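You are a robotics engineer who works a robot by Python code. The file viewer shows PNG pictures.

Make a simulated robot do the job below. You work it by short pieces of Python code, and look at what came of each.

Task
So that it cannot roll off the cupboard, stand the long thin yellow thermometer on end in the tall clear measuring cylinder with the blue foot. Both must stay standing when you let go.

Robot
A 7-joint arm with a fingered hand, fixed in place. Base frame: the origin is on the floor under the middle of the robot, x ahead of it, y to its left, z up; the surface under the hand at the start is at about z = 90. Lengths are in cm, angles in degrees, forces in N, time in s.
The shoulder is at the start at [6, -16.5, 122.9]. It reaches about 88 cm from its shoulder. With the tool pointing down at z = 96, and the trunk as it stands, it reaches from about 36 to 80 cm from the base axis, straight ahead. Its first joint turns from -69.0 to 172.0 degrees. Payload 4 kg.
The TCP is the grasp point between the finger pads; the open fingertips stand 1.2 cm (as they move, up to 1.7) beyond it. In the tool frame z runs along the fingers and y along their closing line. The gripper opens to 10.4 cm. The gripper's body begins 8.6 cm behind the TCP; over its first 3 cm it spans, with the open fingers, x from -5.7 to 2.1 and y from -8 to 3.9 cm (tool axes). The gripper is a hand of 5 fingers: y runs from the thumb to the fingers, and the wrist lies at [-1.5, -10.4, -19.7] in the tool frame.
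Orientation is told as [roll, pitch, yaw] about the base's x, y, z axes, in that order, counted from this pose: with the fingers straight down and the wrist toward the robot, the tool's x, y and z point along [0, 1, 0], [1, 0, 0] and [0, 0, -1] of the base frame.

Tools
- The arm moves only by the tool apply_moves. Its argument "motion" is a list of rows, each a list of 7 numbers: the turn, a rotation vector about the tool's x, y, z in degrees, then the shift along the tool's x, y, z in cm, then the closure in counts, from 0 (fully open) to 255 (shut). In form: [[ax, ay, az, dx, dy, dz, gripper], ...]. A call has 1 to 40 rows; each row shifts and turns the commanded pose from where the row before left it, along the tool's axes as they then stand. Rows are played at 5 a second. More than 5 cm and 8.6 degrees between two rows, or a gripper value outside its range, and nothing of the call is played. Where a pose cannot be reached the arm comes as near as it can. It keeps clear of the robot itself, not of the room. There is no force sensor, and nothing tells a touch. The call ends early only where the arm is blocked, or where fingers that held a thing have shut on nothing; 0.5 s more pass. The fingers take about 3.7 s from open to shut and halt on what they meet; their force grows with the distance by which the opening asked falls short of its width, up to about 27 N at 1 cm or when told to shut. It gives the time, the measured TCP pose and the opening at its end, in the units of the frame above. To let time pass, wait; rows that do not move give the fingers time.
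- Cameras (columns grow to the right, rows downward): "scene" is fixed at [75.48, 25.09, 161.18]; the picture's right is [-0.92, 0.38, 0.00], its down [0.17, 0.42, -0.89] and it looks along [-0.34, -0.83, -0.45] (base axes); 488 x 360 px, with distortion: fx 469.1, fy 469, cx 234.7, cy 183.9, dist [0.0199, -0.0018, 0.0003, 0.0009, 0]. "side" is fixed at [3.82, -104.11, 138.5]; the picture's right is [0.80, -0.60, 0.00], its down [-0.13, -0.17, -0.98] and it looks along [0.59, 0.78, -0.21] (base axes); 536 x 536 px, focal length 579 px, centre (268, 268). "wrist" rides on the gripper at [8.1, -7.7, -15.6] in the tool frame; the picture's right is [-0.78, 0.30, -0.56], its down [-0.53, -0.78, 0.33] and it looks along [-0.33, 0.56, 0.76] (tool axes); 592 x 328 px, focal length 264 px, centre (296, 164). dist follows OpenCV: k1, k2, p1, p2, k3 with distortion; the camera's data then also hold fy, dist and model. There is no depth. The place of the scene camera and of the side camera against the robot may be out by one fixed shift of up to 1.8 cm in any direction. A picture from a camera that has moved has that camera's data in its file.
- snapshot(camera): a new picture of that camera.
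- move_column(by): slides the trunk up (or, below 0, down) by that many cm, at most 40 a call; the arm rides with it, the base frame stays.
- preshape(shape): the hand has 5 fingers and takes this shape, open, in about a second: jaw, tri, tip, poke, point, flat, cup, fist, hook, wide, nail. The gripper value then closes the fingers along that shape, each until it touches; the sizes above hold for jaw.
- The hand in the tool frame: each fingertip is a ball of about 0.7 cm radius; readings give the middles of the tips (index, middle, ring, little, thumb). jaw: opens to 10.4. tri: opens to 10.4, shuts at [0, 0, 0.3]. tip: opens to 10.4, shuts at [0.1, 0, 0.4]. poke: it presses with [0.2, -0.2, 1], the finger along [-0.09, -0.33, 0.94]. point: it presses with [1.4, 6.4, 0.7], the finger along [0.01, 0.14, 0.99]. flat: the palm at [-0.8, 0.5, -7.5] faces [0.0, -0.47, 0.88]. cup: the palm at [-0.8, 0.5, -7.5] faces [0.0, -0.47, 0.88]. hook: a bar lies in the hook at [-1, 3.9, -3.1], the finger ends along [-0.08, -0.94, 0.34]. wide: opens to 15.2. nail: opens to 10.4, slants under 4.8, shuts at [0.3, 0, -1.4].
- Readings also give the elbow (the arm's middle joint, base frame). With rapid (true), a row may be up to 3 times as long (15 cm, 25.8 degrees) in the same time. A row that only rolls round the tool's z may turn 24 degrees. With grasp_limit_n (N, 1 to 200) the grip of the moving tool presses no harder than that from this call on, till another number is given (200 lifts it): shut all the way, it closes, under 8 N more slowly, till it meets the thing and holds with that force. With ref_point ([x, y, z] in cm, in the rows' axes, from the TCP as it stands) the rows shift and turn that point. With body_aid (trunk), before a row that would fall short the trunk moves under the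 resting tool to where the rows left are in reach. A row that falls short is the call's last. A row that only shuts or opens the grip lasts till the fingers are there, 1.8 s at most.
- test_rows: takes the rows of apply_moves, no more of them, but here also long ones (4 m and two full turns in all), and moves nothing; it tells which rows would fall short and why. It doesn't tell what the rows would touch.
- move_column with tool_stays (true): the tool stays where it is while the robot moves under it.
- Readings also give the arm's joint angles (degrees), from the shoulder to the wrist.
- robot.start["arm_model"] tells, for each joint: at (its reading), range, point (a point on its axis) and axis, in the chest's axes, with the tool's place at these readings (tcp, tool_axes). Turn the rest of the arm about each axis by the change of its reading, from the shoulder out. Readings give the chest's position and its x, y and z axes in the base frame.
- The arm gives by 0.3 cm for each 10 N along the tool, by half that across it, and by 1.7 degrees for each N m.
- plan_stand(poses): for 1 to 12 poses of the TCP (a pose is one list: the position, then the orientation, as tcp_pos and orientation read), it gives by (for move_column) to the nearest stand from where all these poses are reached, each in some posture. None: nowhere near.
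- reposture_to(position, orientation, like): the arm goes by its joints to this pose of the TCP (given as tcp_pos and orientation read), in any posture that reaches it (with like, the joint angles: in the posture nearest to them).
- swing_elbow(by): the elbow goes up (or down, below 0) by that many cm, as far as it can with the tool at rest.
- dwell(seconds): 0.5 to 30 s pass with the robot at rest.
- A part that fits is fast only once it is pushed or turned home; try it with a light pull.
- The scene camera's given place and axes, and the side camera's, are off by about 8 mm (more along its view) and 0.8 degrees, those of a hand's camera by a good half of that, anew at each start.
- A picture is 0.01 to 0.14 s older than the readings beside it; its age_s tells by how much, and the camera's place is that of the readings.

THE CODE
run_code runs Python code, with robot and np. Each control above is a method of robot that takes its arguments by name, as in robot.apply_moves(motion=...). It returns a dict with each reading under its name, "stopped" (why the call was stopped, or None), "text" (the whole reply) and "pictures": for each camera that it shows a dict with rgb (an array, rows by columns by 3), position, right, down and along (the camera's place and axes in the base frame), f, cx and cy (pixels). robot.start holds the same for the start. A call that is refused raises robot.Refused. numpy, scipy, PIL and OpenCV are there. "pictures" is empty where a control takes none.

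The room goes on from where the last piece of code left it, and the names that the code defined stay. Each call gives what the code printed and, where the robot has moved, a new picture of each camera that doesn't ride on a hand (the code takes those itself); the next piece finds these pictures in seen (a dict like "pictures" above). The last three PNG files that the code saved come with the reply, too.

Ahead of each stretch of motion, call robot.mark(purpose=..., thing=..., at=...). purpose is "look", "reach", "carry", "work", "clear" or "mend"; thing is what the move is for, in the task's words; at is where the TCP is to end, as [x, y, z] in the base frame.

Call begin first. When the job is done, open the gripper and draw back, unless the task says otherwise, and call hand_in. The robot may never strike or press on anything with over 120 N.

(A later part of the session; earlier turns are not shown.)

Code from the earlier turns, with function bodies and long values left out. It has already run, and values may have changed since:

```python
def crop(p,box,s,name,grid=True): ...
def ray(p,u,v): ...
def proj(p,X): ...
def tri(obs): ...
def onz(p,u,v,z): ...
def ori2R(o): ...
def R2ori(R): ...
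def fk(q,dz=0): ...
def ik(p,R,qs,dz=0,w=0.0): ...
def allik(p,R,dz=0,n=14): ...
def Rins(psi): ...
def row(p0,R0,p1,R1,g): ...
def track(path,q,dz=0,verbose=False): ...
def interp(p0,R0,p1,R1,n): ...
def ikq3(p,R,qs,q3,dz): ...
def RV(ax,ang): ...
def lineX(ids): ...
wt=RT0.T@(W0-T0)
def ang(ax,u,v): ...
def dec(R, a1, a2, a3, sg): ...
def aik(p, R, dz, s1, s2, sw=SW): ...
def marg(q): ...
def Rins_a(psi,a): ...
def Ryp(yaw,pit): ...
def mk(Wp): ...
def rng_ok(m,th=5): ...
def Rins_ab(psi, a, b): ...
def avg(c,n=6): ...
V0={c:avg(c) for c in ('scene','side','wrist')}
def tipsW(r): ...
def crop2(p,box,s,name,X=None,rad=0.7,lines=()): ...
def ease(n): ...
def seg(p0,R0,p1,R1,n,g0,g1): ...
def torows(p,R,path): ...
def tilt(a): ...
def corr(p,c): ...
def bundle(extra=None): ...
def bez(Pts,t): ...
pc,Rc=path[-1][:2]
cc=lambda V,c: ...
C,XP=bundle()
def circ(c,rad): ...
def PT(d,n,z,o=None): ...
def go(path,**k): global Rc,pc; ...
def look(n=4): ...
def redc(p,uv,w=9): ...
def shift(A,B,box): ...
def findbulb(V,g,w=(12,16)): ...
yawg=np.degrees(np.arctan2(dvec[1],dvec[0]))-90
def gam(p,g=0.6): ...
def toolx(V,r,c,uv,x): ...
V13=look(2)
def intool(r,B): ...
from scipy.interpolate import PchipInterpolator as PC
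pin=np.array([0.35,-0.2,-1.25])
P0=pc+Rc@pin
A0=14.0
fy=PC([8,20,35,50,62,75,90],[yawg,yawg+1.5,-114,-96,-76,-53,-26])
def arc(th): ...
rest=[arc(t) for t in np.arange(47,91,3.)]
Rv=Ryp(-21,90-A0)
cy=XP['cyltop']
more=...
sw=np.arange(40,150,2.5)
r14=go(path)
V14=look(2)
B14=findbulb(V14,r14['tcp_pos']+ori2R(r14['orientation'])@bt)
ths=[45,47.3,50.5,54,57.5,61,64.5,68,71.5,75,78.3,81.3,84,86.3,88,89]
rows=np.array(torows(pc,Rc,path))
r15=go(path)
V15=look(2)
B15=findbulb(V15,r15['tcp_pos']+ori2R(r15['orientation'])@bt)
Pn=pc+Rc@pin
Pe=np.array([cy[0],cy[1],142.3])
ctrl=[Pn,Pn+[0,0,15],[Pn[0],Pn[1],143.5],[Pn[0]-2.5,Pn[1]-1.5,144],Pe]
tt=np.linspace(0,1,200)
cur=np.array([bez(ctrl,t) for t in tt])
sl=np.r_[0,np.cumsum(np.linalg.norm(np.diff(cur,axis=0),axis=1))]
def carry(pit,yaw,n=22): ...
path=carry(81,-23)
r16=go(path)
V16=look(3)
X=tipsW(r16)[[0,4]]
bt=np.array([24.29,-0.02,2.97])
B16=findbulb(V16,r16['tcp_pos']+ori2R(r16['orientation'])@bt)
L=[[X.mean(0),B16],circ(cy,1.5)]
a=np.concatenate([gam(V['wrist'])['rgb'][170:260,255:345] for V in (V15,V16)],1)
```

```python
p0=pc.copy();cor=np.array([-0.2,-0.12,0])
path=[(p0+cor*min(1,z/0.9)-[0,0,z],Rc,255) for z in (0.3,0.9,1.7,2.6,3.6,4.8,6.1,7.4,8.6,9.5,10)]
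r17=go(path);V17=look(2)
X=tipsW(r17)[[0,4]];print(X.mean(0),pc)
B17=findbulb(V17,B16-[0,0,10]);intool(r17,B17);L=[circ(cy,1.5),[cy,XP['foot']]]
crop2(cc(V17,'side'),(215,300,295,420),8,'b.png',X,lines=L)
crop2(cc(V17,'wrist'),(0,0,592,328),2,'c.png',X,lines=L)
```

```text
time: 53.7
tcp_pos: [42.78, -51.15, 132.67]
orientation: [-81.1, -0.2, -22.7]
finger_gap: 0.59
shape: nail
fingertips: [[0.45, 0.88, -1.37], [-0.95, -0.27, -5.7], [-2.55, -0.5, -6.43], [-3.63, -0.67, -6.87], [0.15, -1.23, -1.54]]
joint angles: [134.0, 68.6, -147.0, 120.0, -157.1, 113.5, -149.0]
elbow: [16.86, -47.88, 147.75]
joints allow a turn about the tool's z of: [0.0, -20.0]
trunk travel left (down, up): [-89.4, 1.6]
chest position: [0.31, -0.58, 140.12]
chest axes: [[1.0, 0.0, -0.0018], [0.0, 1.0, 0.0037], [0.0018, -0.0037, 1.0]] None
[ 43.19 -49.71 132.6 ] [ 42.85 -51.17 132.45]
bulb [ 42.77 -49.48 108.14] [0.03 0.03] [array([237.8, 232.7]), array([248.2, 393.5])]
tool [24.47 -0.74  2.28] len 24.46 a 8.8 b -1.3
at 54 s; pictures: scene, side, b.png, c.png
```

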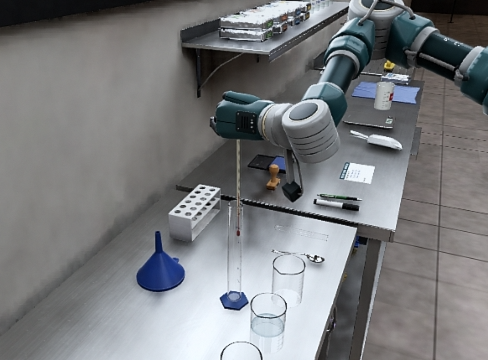

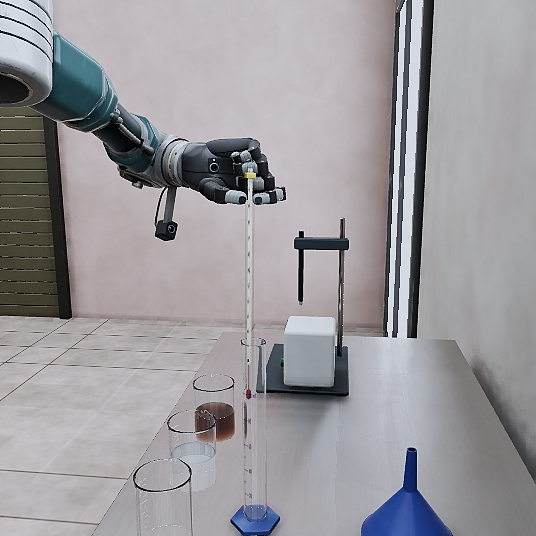

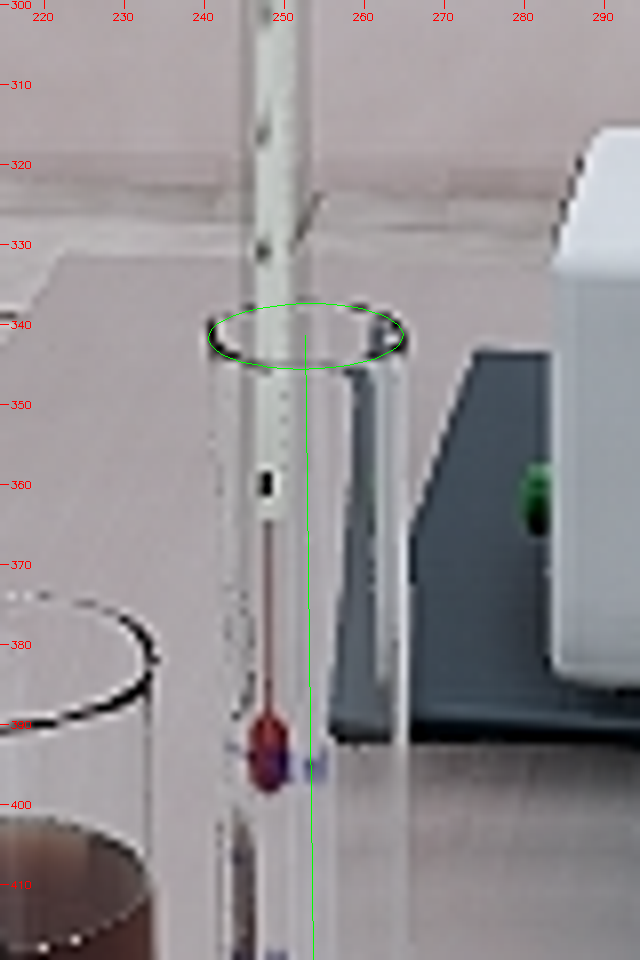

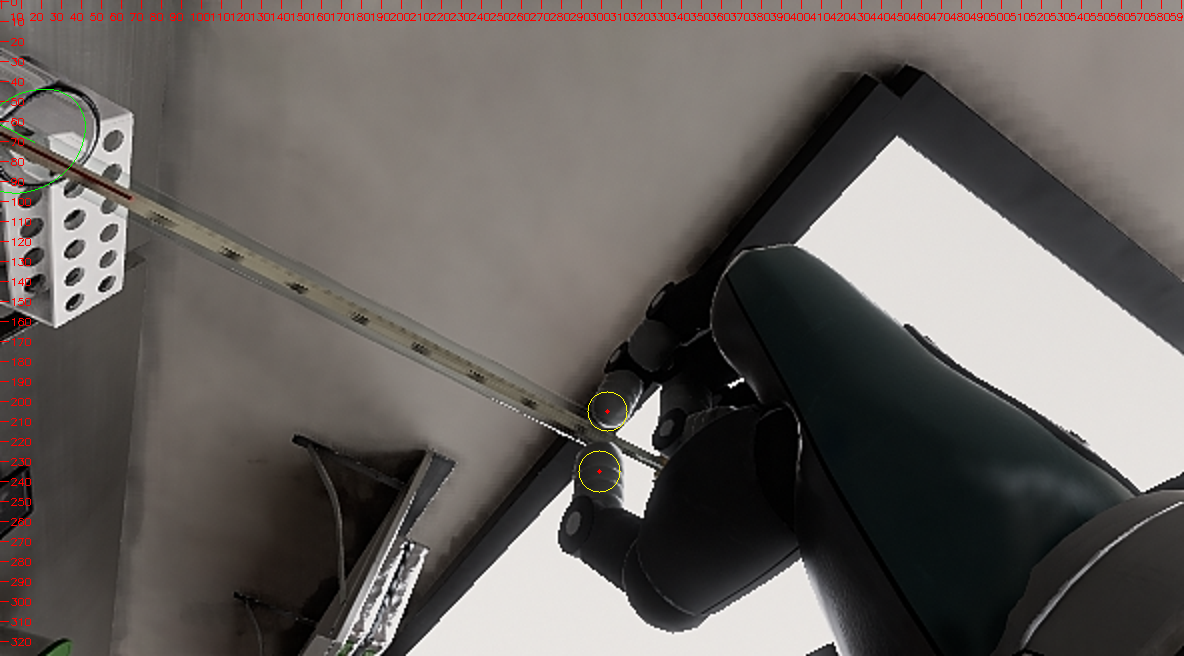

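```python
p0=pc.copy();cor=np.array([0.35,0.0,0])
path=[(p0+cor*min(1,z/2.0)-[0,0,z],Rc,255) for z in (0.4,1.2,2.3,3.6,5,6.4,7.8,9.2,10.6,11.9,13,13.9,14.6,15,15.2)]
r18=go(path);V18=look(3)
X=tipsW(r18)[[0,4]];print(X,pc)
B18=findbulb(V18,B17-[0,0,15.2]);intool(r18,B18);L=[circ(cy,1.5),circ([cy[0],cy[1],91.3],1.35)]
crop2(cc(V18,'side'),(205,275,305,365),9,'a.png',X,lines=L)
crop2(cc(V18,'side'),(220,470,290,536),12,'b.png',X,lines=L)
crop2(gam(cc(V18,'wrist')),(180,130,380,290),5,'c.png',X,lines=L)
```

```text
time: 57.0
tcp_pos: [43.2, -51.26, 117.49]
orientation: [-81.1, -0.2, -22.7]
finger_gap: 0.59
shape: nail
fingertips: [[0.45, 0.88, -1.37], [-0.95, -0.27, -5.7], [-2.55, -0.5, -6.43], [-3.63, -0.67, -6.87], [0.15, -1.23, -1.54]]
joint angles: [107.3, 59.9, -147.0, 110.4, -157.7, 109.6, -125.1]
elbow: [23.57, -45.36, 143.77]
joints allow a turn about the tool's z of: [10.0, -40.0]
trunk travel left (down, up): [-89.4, 1.6]
chest position: [0.26, -0.56, 140.0]
chest axes: [[1.0, 0.0, -0.0021], [0.0, 1.0, 0.0037], [0.0021, -0.0037, 1.0]] None
[[ 44.56 -50.29 117.26]
 [ 42.66 -49.36 117.58]] [ 43.2  -51.17 117.25]
bulb [ 42.93 -49.28  92.92] [0.02 0.02] [array([236.5, 291.7]), array([249.7, 500.3])]
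tool [24.53 -1.1   2.1 ] len 24.51 a 8.3 b -2.2
at 57 s; pictures: scene, side, a.png, b.png, c.png
```

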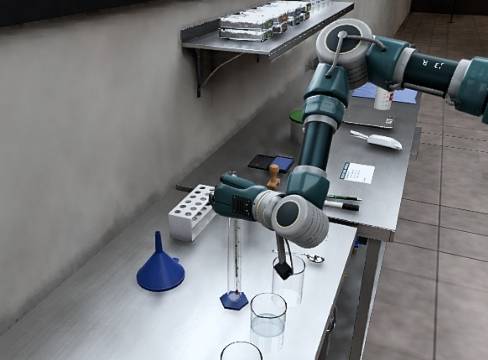

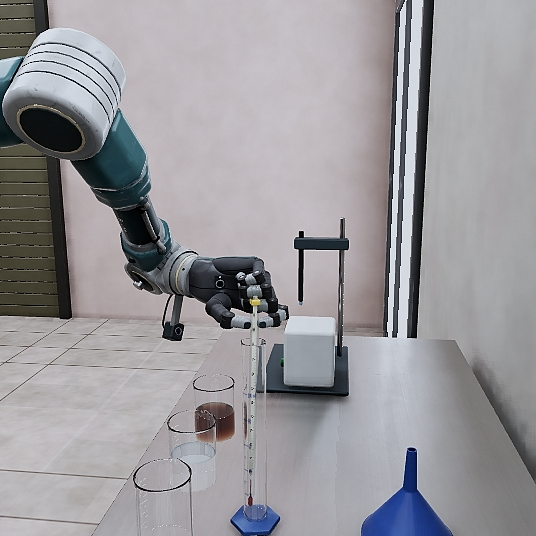

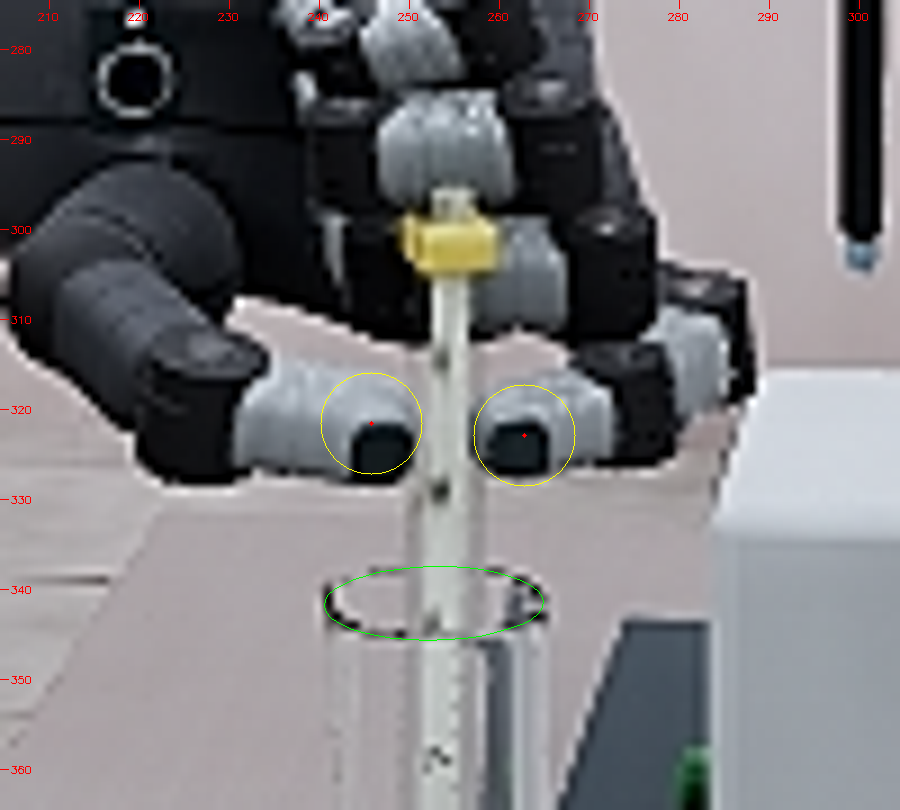

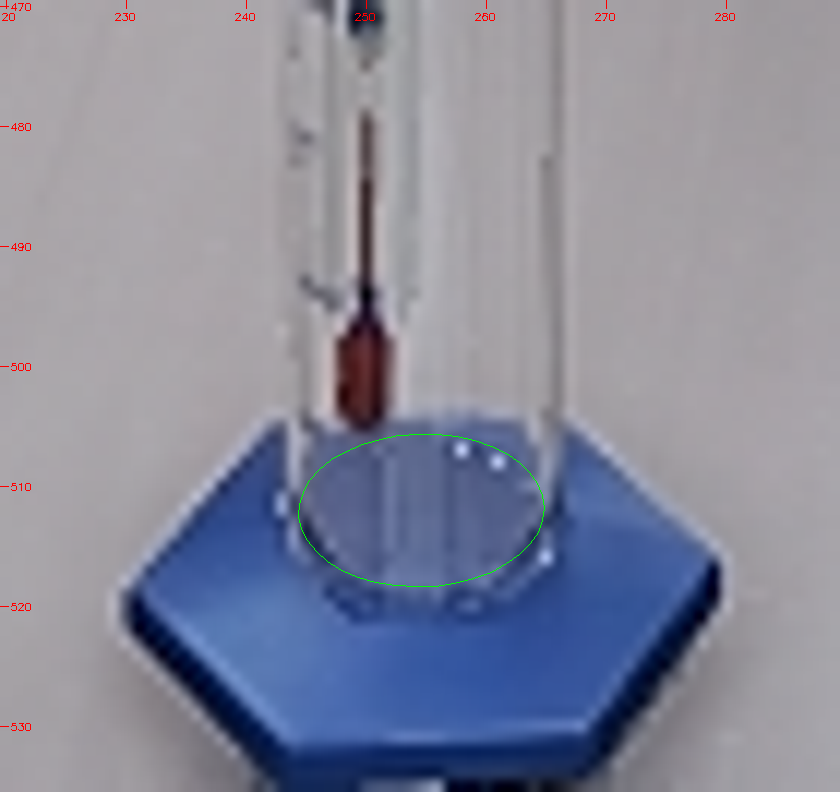

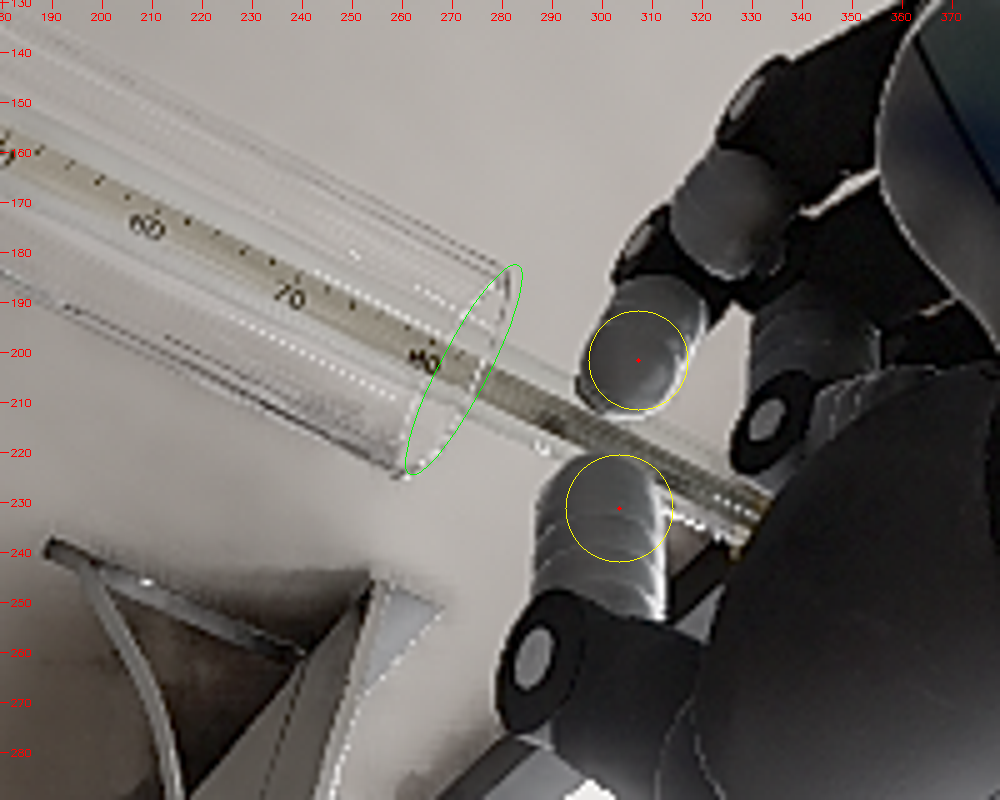

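```python
p0=pc.copy();dd=np.array([0.15,-0.18,-0.9])
robot.mark(purpose='carry',thing='long thin yellow thermometer',at=[float(v) for v in p0+dd])
r19=go([(p0+dd*t,Rc,255) for t in (.35,.65,.87,1)])
V19=look(1);B19=findbulb(V19,B18-[0,0,.9]);intool(r19,B19)
back=np.array([np.cos(np.radians(67)),np.sin(np.radians(67)),0])
pend=pc+12*back+[0,0,7]
robot.mark(purpose='clear',thing='long thin yellow thermometer',at=[float(v) for v in pend])
r20=go([(pc,Rc,152)]);V20=look(2)
X=tipsW(r20)[[0,4]];print(X)
B20=findbulb(V20,B19)
crop2(cc(V20,'side'),(205,275,305,365),9,'a.png',X,lines=L)
crop2(cc(V20,'side'),(220,470,290,536),12,'b.png',X,lines=L)
crop2(gam(cc(V20,'wrist')),(180,130,380,290),5,'c.png',X,lines=L)
```

```text
time: 58.3
tcp_pos: [43.31, -51.03, 116.62]
orientation: [-81.1, -0.3, -22.7]
finger_gap: 0.59
shape: nail
fingertips: [[0.45, 0.88, -1.37], [-0.95, -0.27, -5.7], [-2.55, -0.5, -6.43], [-3.63, -0.67, -6.87], [0.05, -1.19, -1.49]]
joint angles: [105.8, 59.1, -146.7, 109.2, -157.5, 109.0, -124.0]
elbow: [24.07, -45.13, 143.53]
joints allow a turn about the tool's z of: [10.0, -40.0]
trunk travel left (down, up): [-89.4, 1.6]
chest position: [0.23, -0.38, 139.93]
chest axes: [[1.0, 0.0, -0.0018], [0.0, 1.0, 0.0032], [0.0018, -0.0032, 1.0]] None
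bulb [ 43.08 -49.36  92.32] [0.01 0.01] [array([235.5, 293.8]), array([250.8, 504.3])]
tool [24.22 -0.98  2.32] len 24.28 a 8.9 b -2.0
time: 60.0
tcp_pos: [43.42, -51.28, 116.61]
orientation: [-81.1, -0.2, -22.7]
finger_gap: 4.16
shape: nail
fingertips: [[0.05, 2.77, -1.21], [-0.9, -0.36, -4.71], [-2.48, -0.61, -5.71], [-3.61, -0.74, -6.27], [0.1, -2.91, -1.47]]
joint angles: [105.7, 59.1, -146.7, 109.2, -157.5, 109.0, -123.9]
elbow: [24.08, -45.24, 142.96]
joints allow a turn about the tool's z of: [10.0, -40.0]
trunk travel left (down, up): [-89.4, 1.6]
chest position: [0.31, -0.46, 139.84]
chest axes: [[1.0, 0.0, -0.0021], [0.0, 1.0, 0.0036], [0.0021, -0.0036, 1.0]] None
[[ 46.44 -51.24 116.76]
 [ 41.3  -48.8  116.73]]
bulb [ 43.09 -49.36  92.32] [0.01 0.01] [array([235.5, 293.8]), array([250.8, 504.3])]
at 60 s; pictures: scene, side, a.png, b.png, c.png
```

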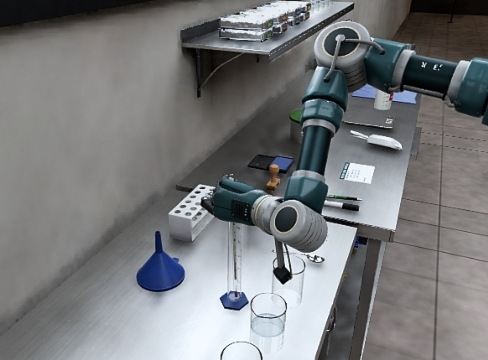

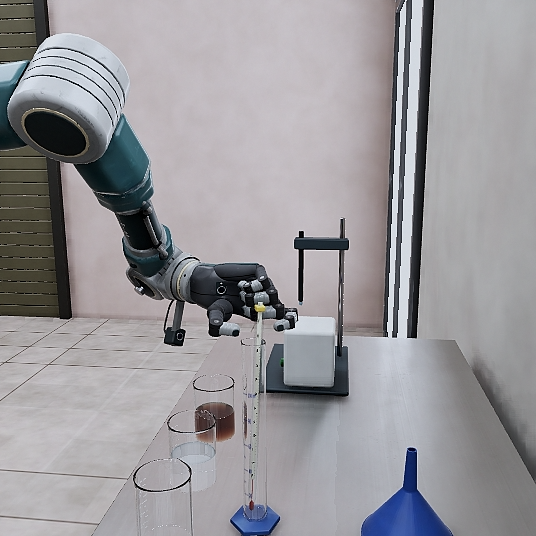

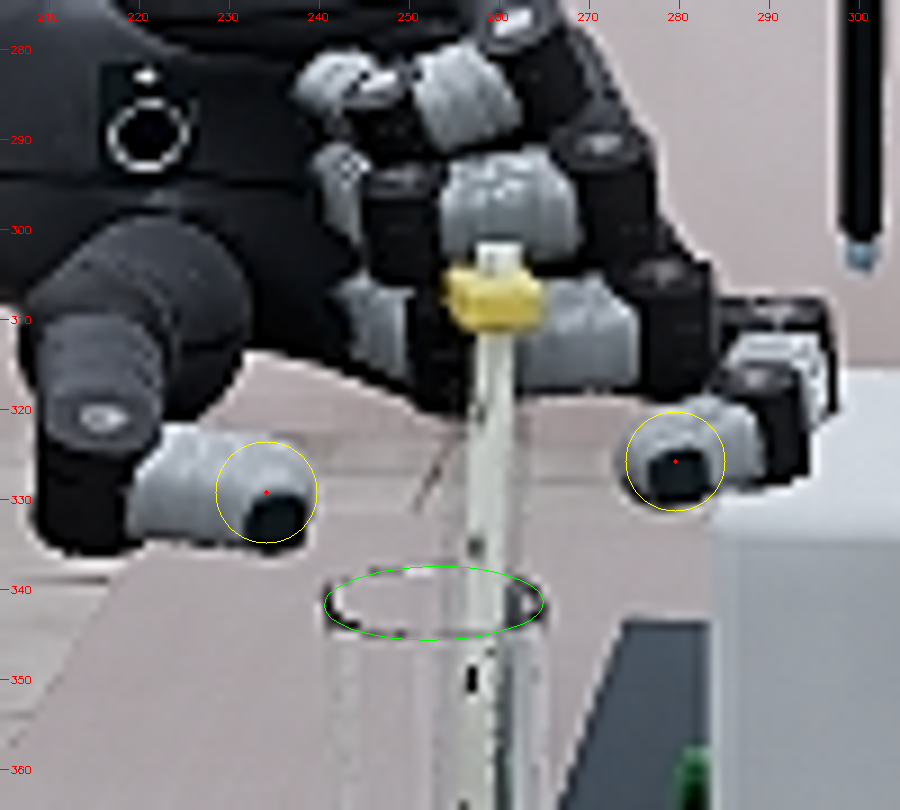

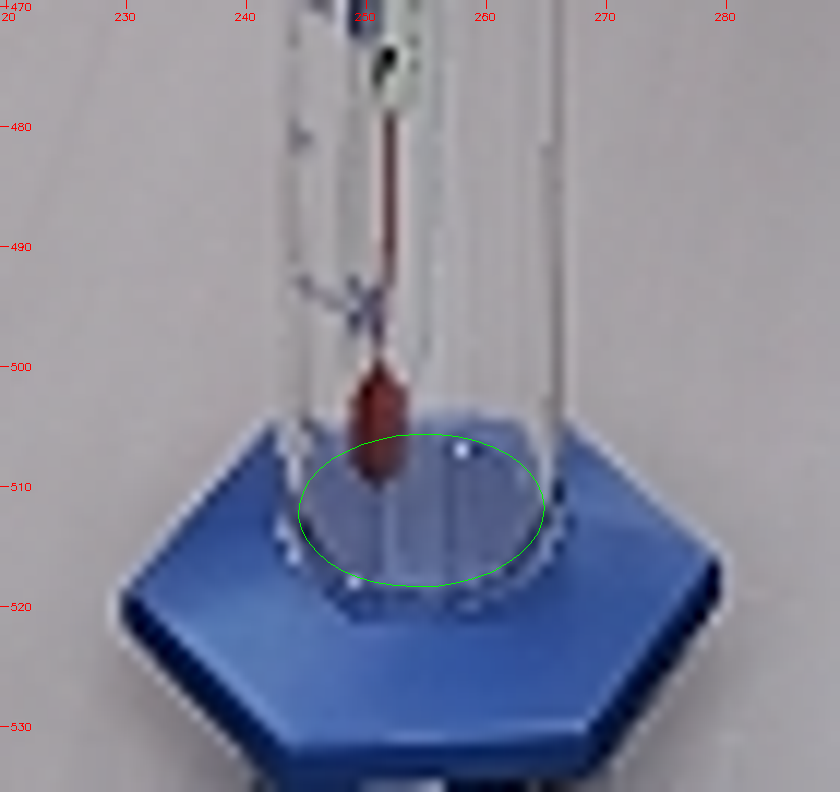

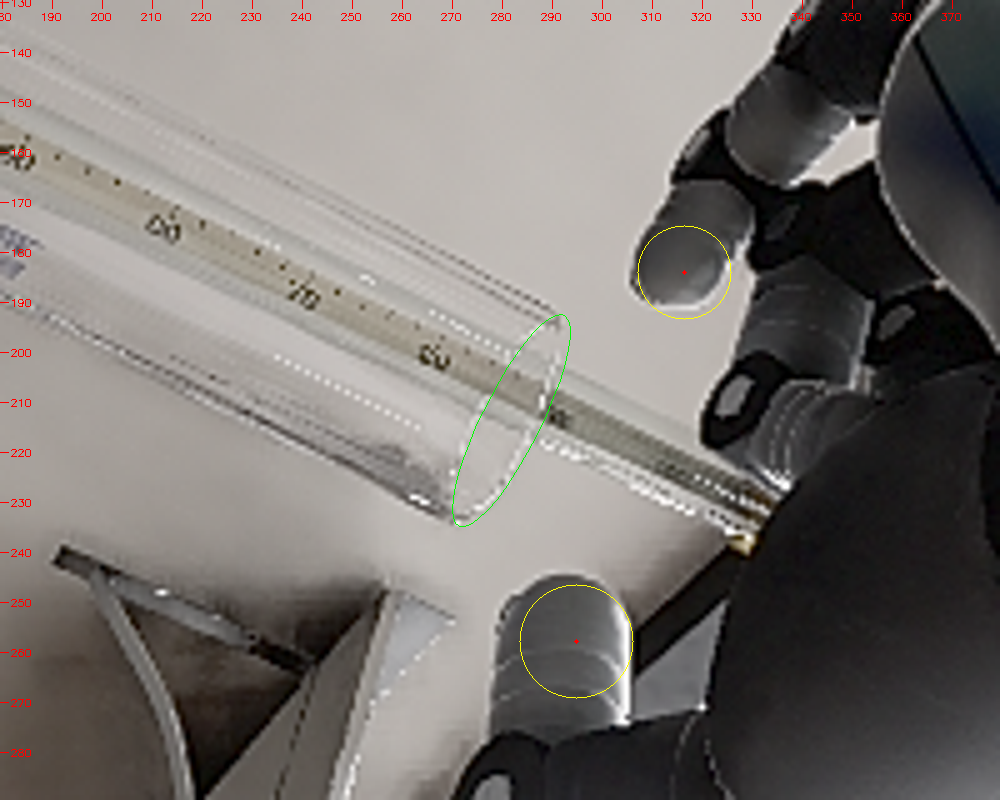

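```python
p0=pc.copy();pend=p0+14*back+[0,0,7]
path=[]
for s in ease(13):
    p=bez([p0,p0+7*back+[0,0,1.8],pend],s);k=np.clip((s-0.2)/0.8,0,1)
    path.append((p,Ryp(-23,81-12*k),152*(1-min(1,k*1.15))))
robot.mark(purpose='clear',thing='long thin yellow thermometer',at=[float(v) for v in pend])
r21=go(path);V21=look(3)
B21=findbulb(V21,B20)
a=np.concatenate([V['side']['rgb'][270:536,110:470] for V in (V0,V21)],1);crop(a,(0,0,720,266),2,'a.png',False)
a=np.concatenate([V['scene']['rgb'][140:360,110:380] for V in (V0,V21)],1);crop(a,(0,0,540,220),3,'b.png',False)
crop2(gam(cc(V21,'wrist'),.8),(0,0,592,328),2,'c.png')
```

```text
time: 63.1
tcp_pos: [48.78, -38.48, 123.74]
orientation: [-69.0, 0.0, -22.8]
finger_gap: 9.9
shape: nail
fingertips: [[-0.08, 5.83, 0.1], [-0.9, -0.36, -4.71], [-2.45, -0.72, -5.58], [-3.64, -0.73, -6.22], [0.0, -5.91, 0.2]]
joint angles: [110.3, 47.6, -130.1, 111.4, -138.0, 115.7, -124.0]
elbow: [29.16, -40.72, 147.19]
joints allow a turn about the tool's z of: [10.0, -50.0]
trunk travel left (down, up): [-89.4, 1.6]
chest position: [0.37, -0.44, 139.84]
chest axes: [[1.0, 0.0, -0.0024], [0.0, 1.0, 0.0031], [0.0024, -0.0031, 1.0]] None
bulb [ 43.08 -49.36  92.33] [0.01 0.01] [array([235.5, 293.8]), array([250.8, 504.3])]
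at 63 s; pictures: scene, side, a.png, b.png, c.png
```

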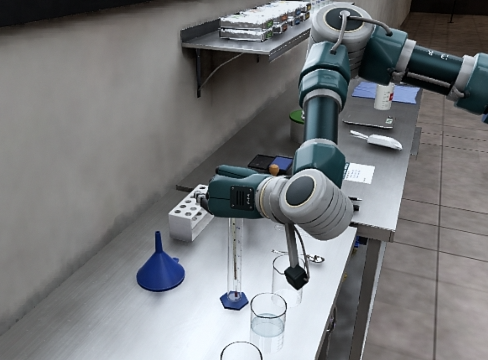

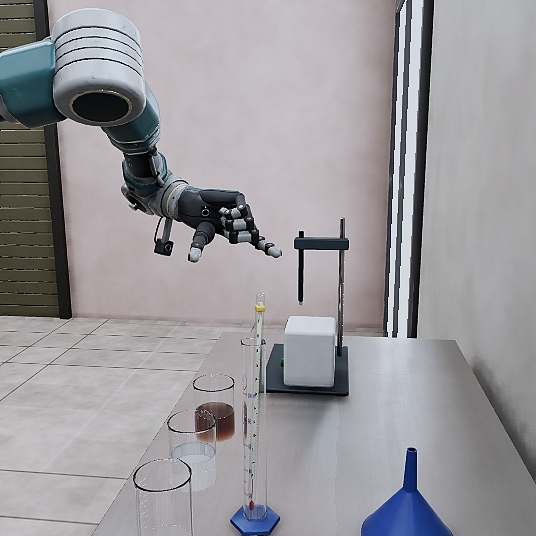

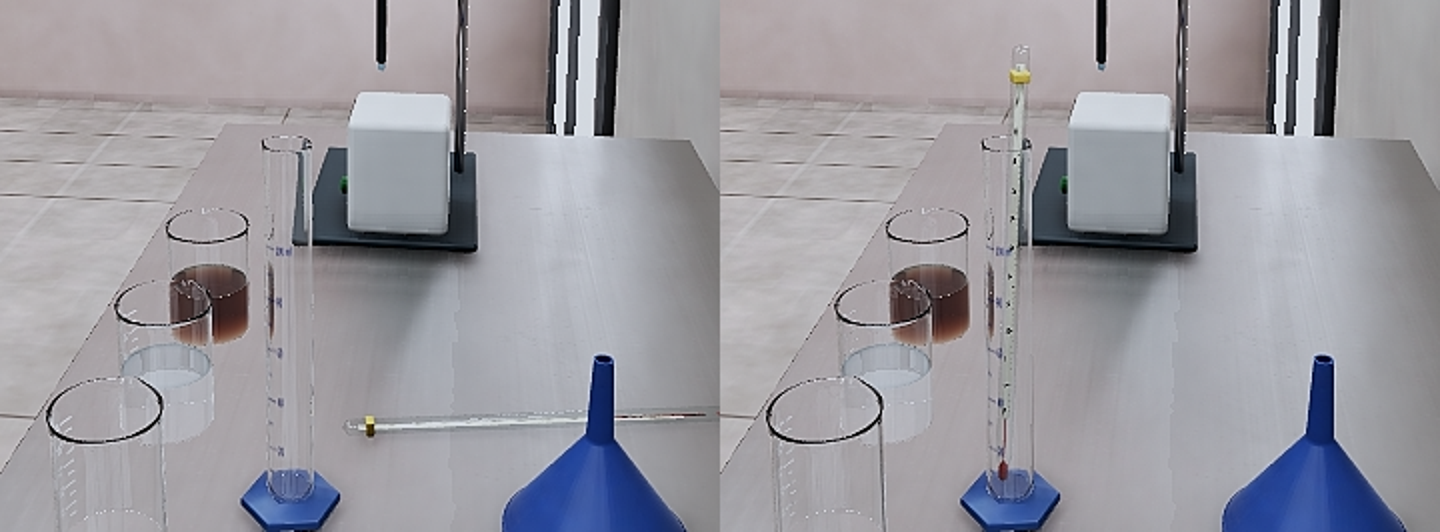

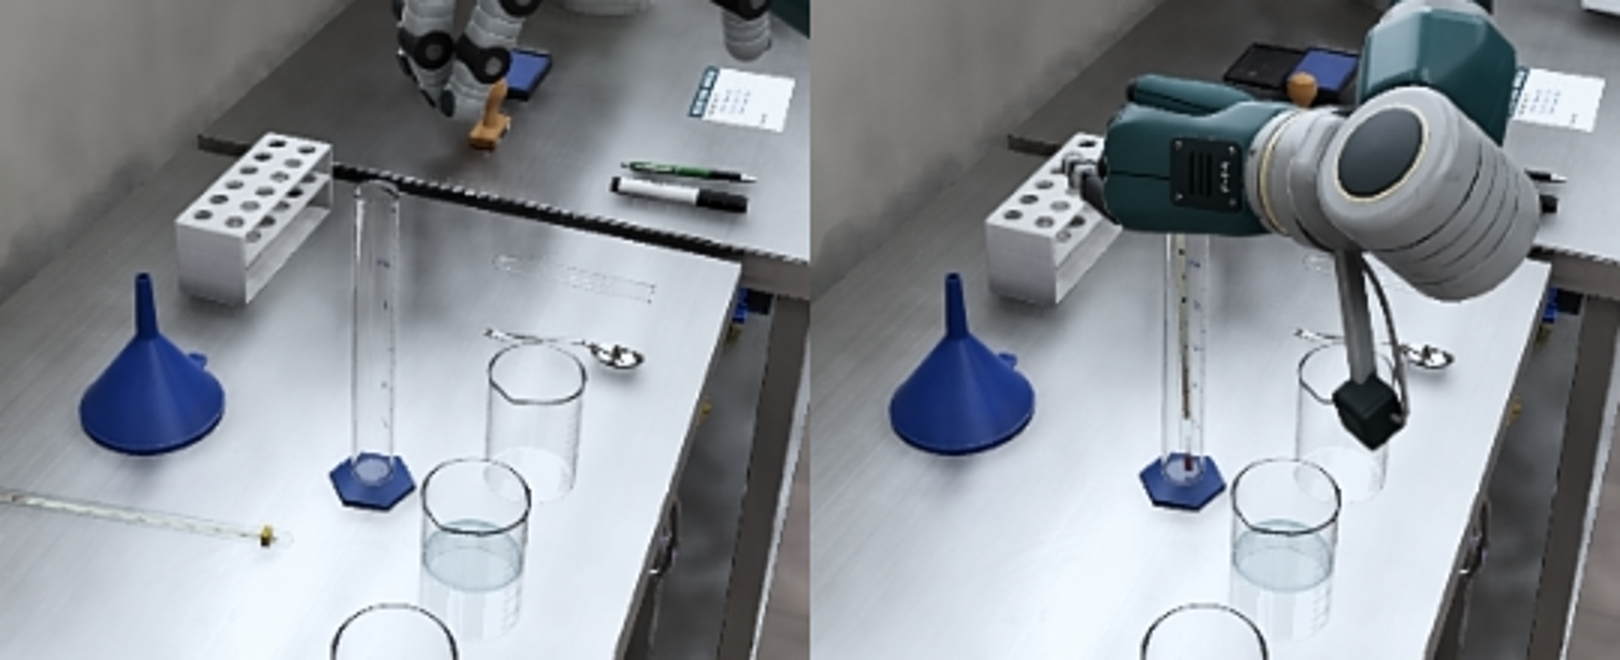

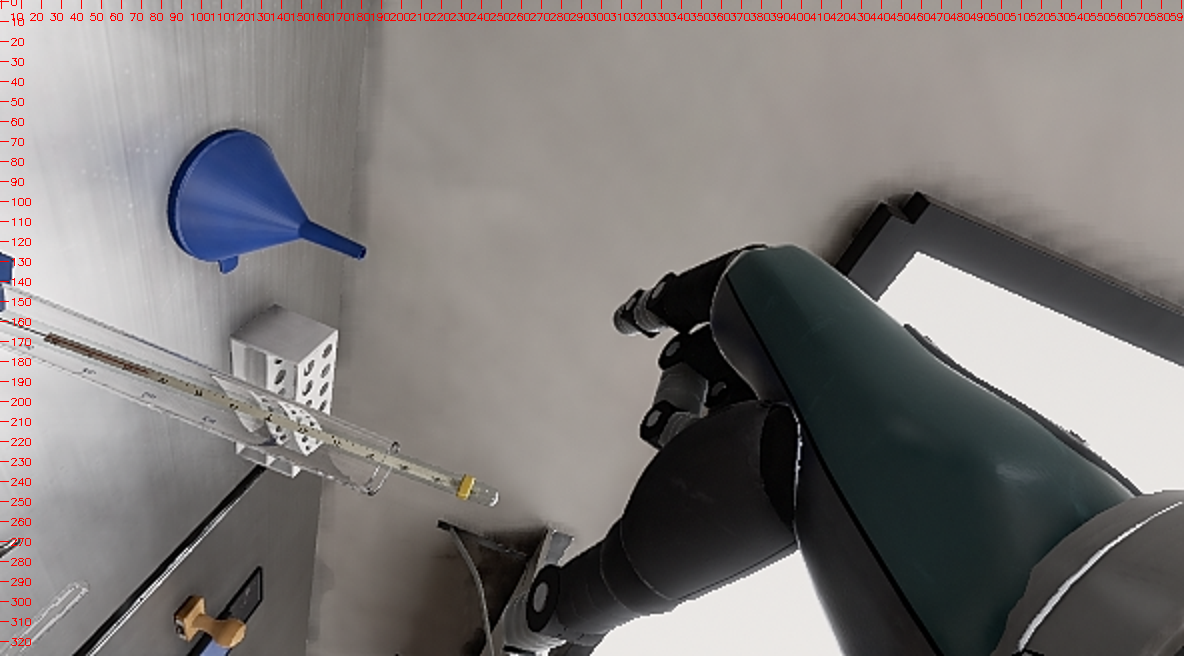

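Request:
hand_in()

```text
Handed in.
```

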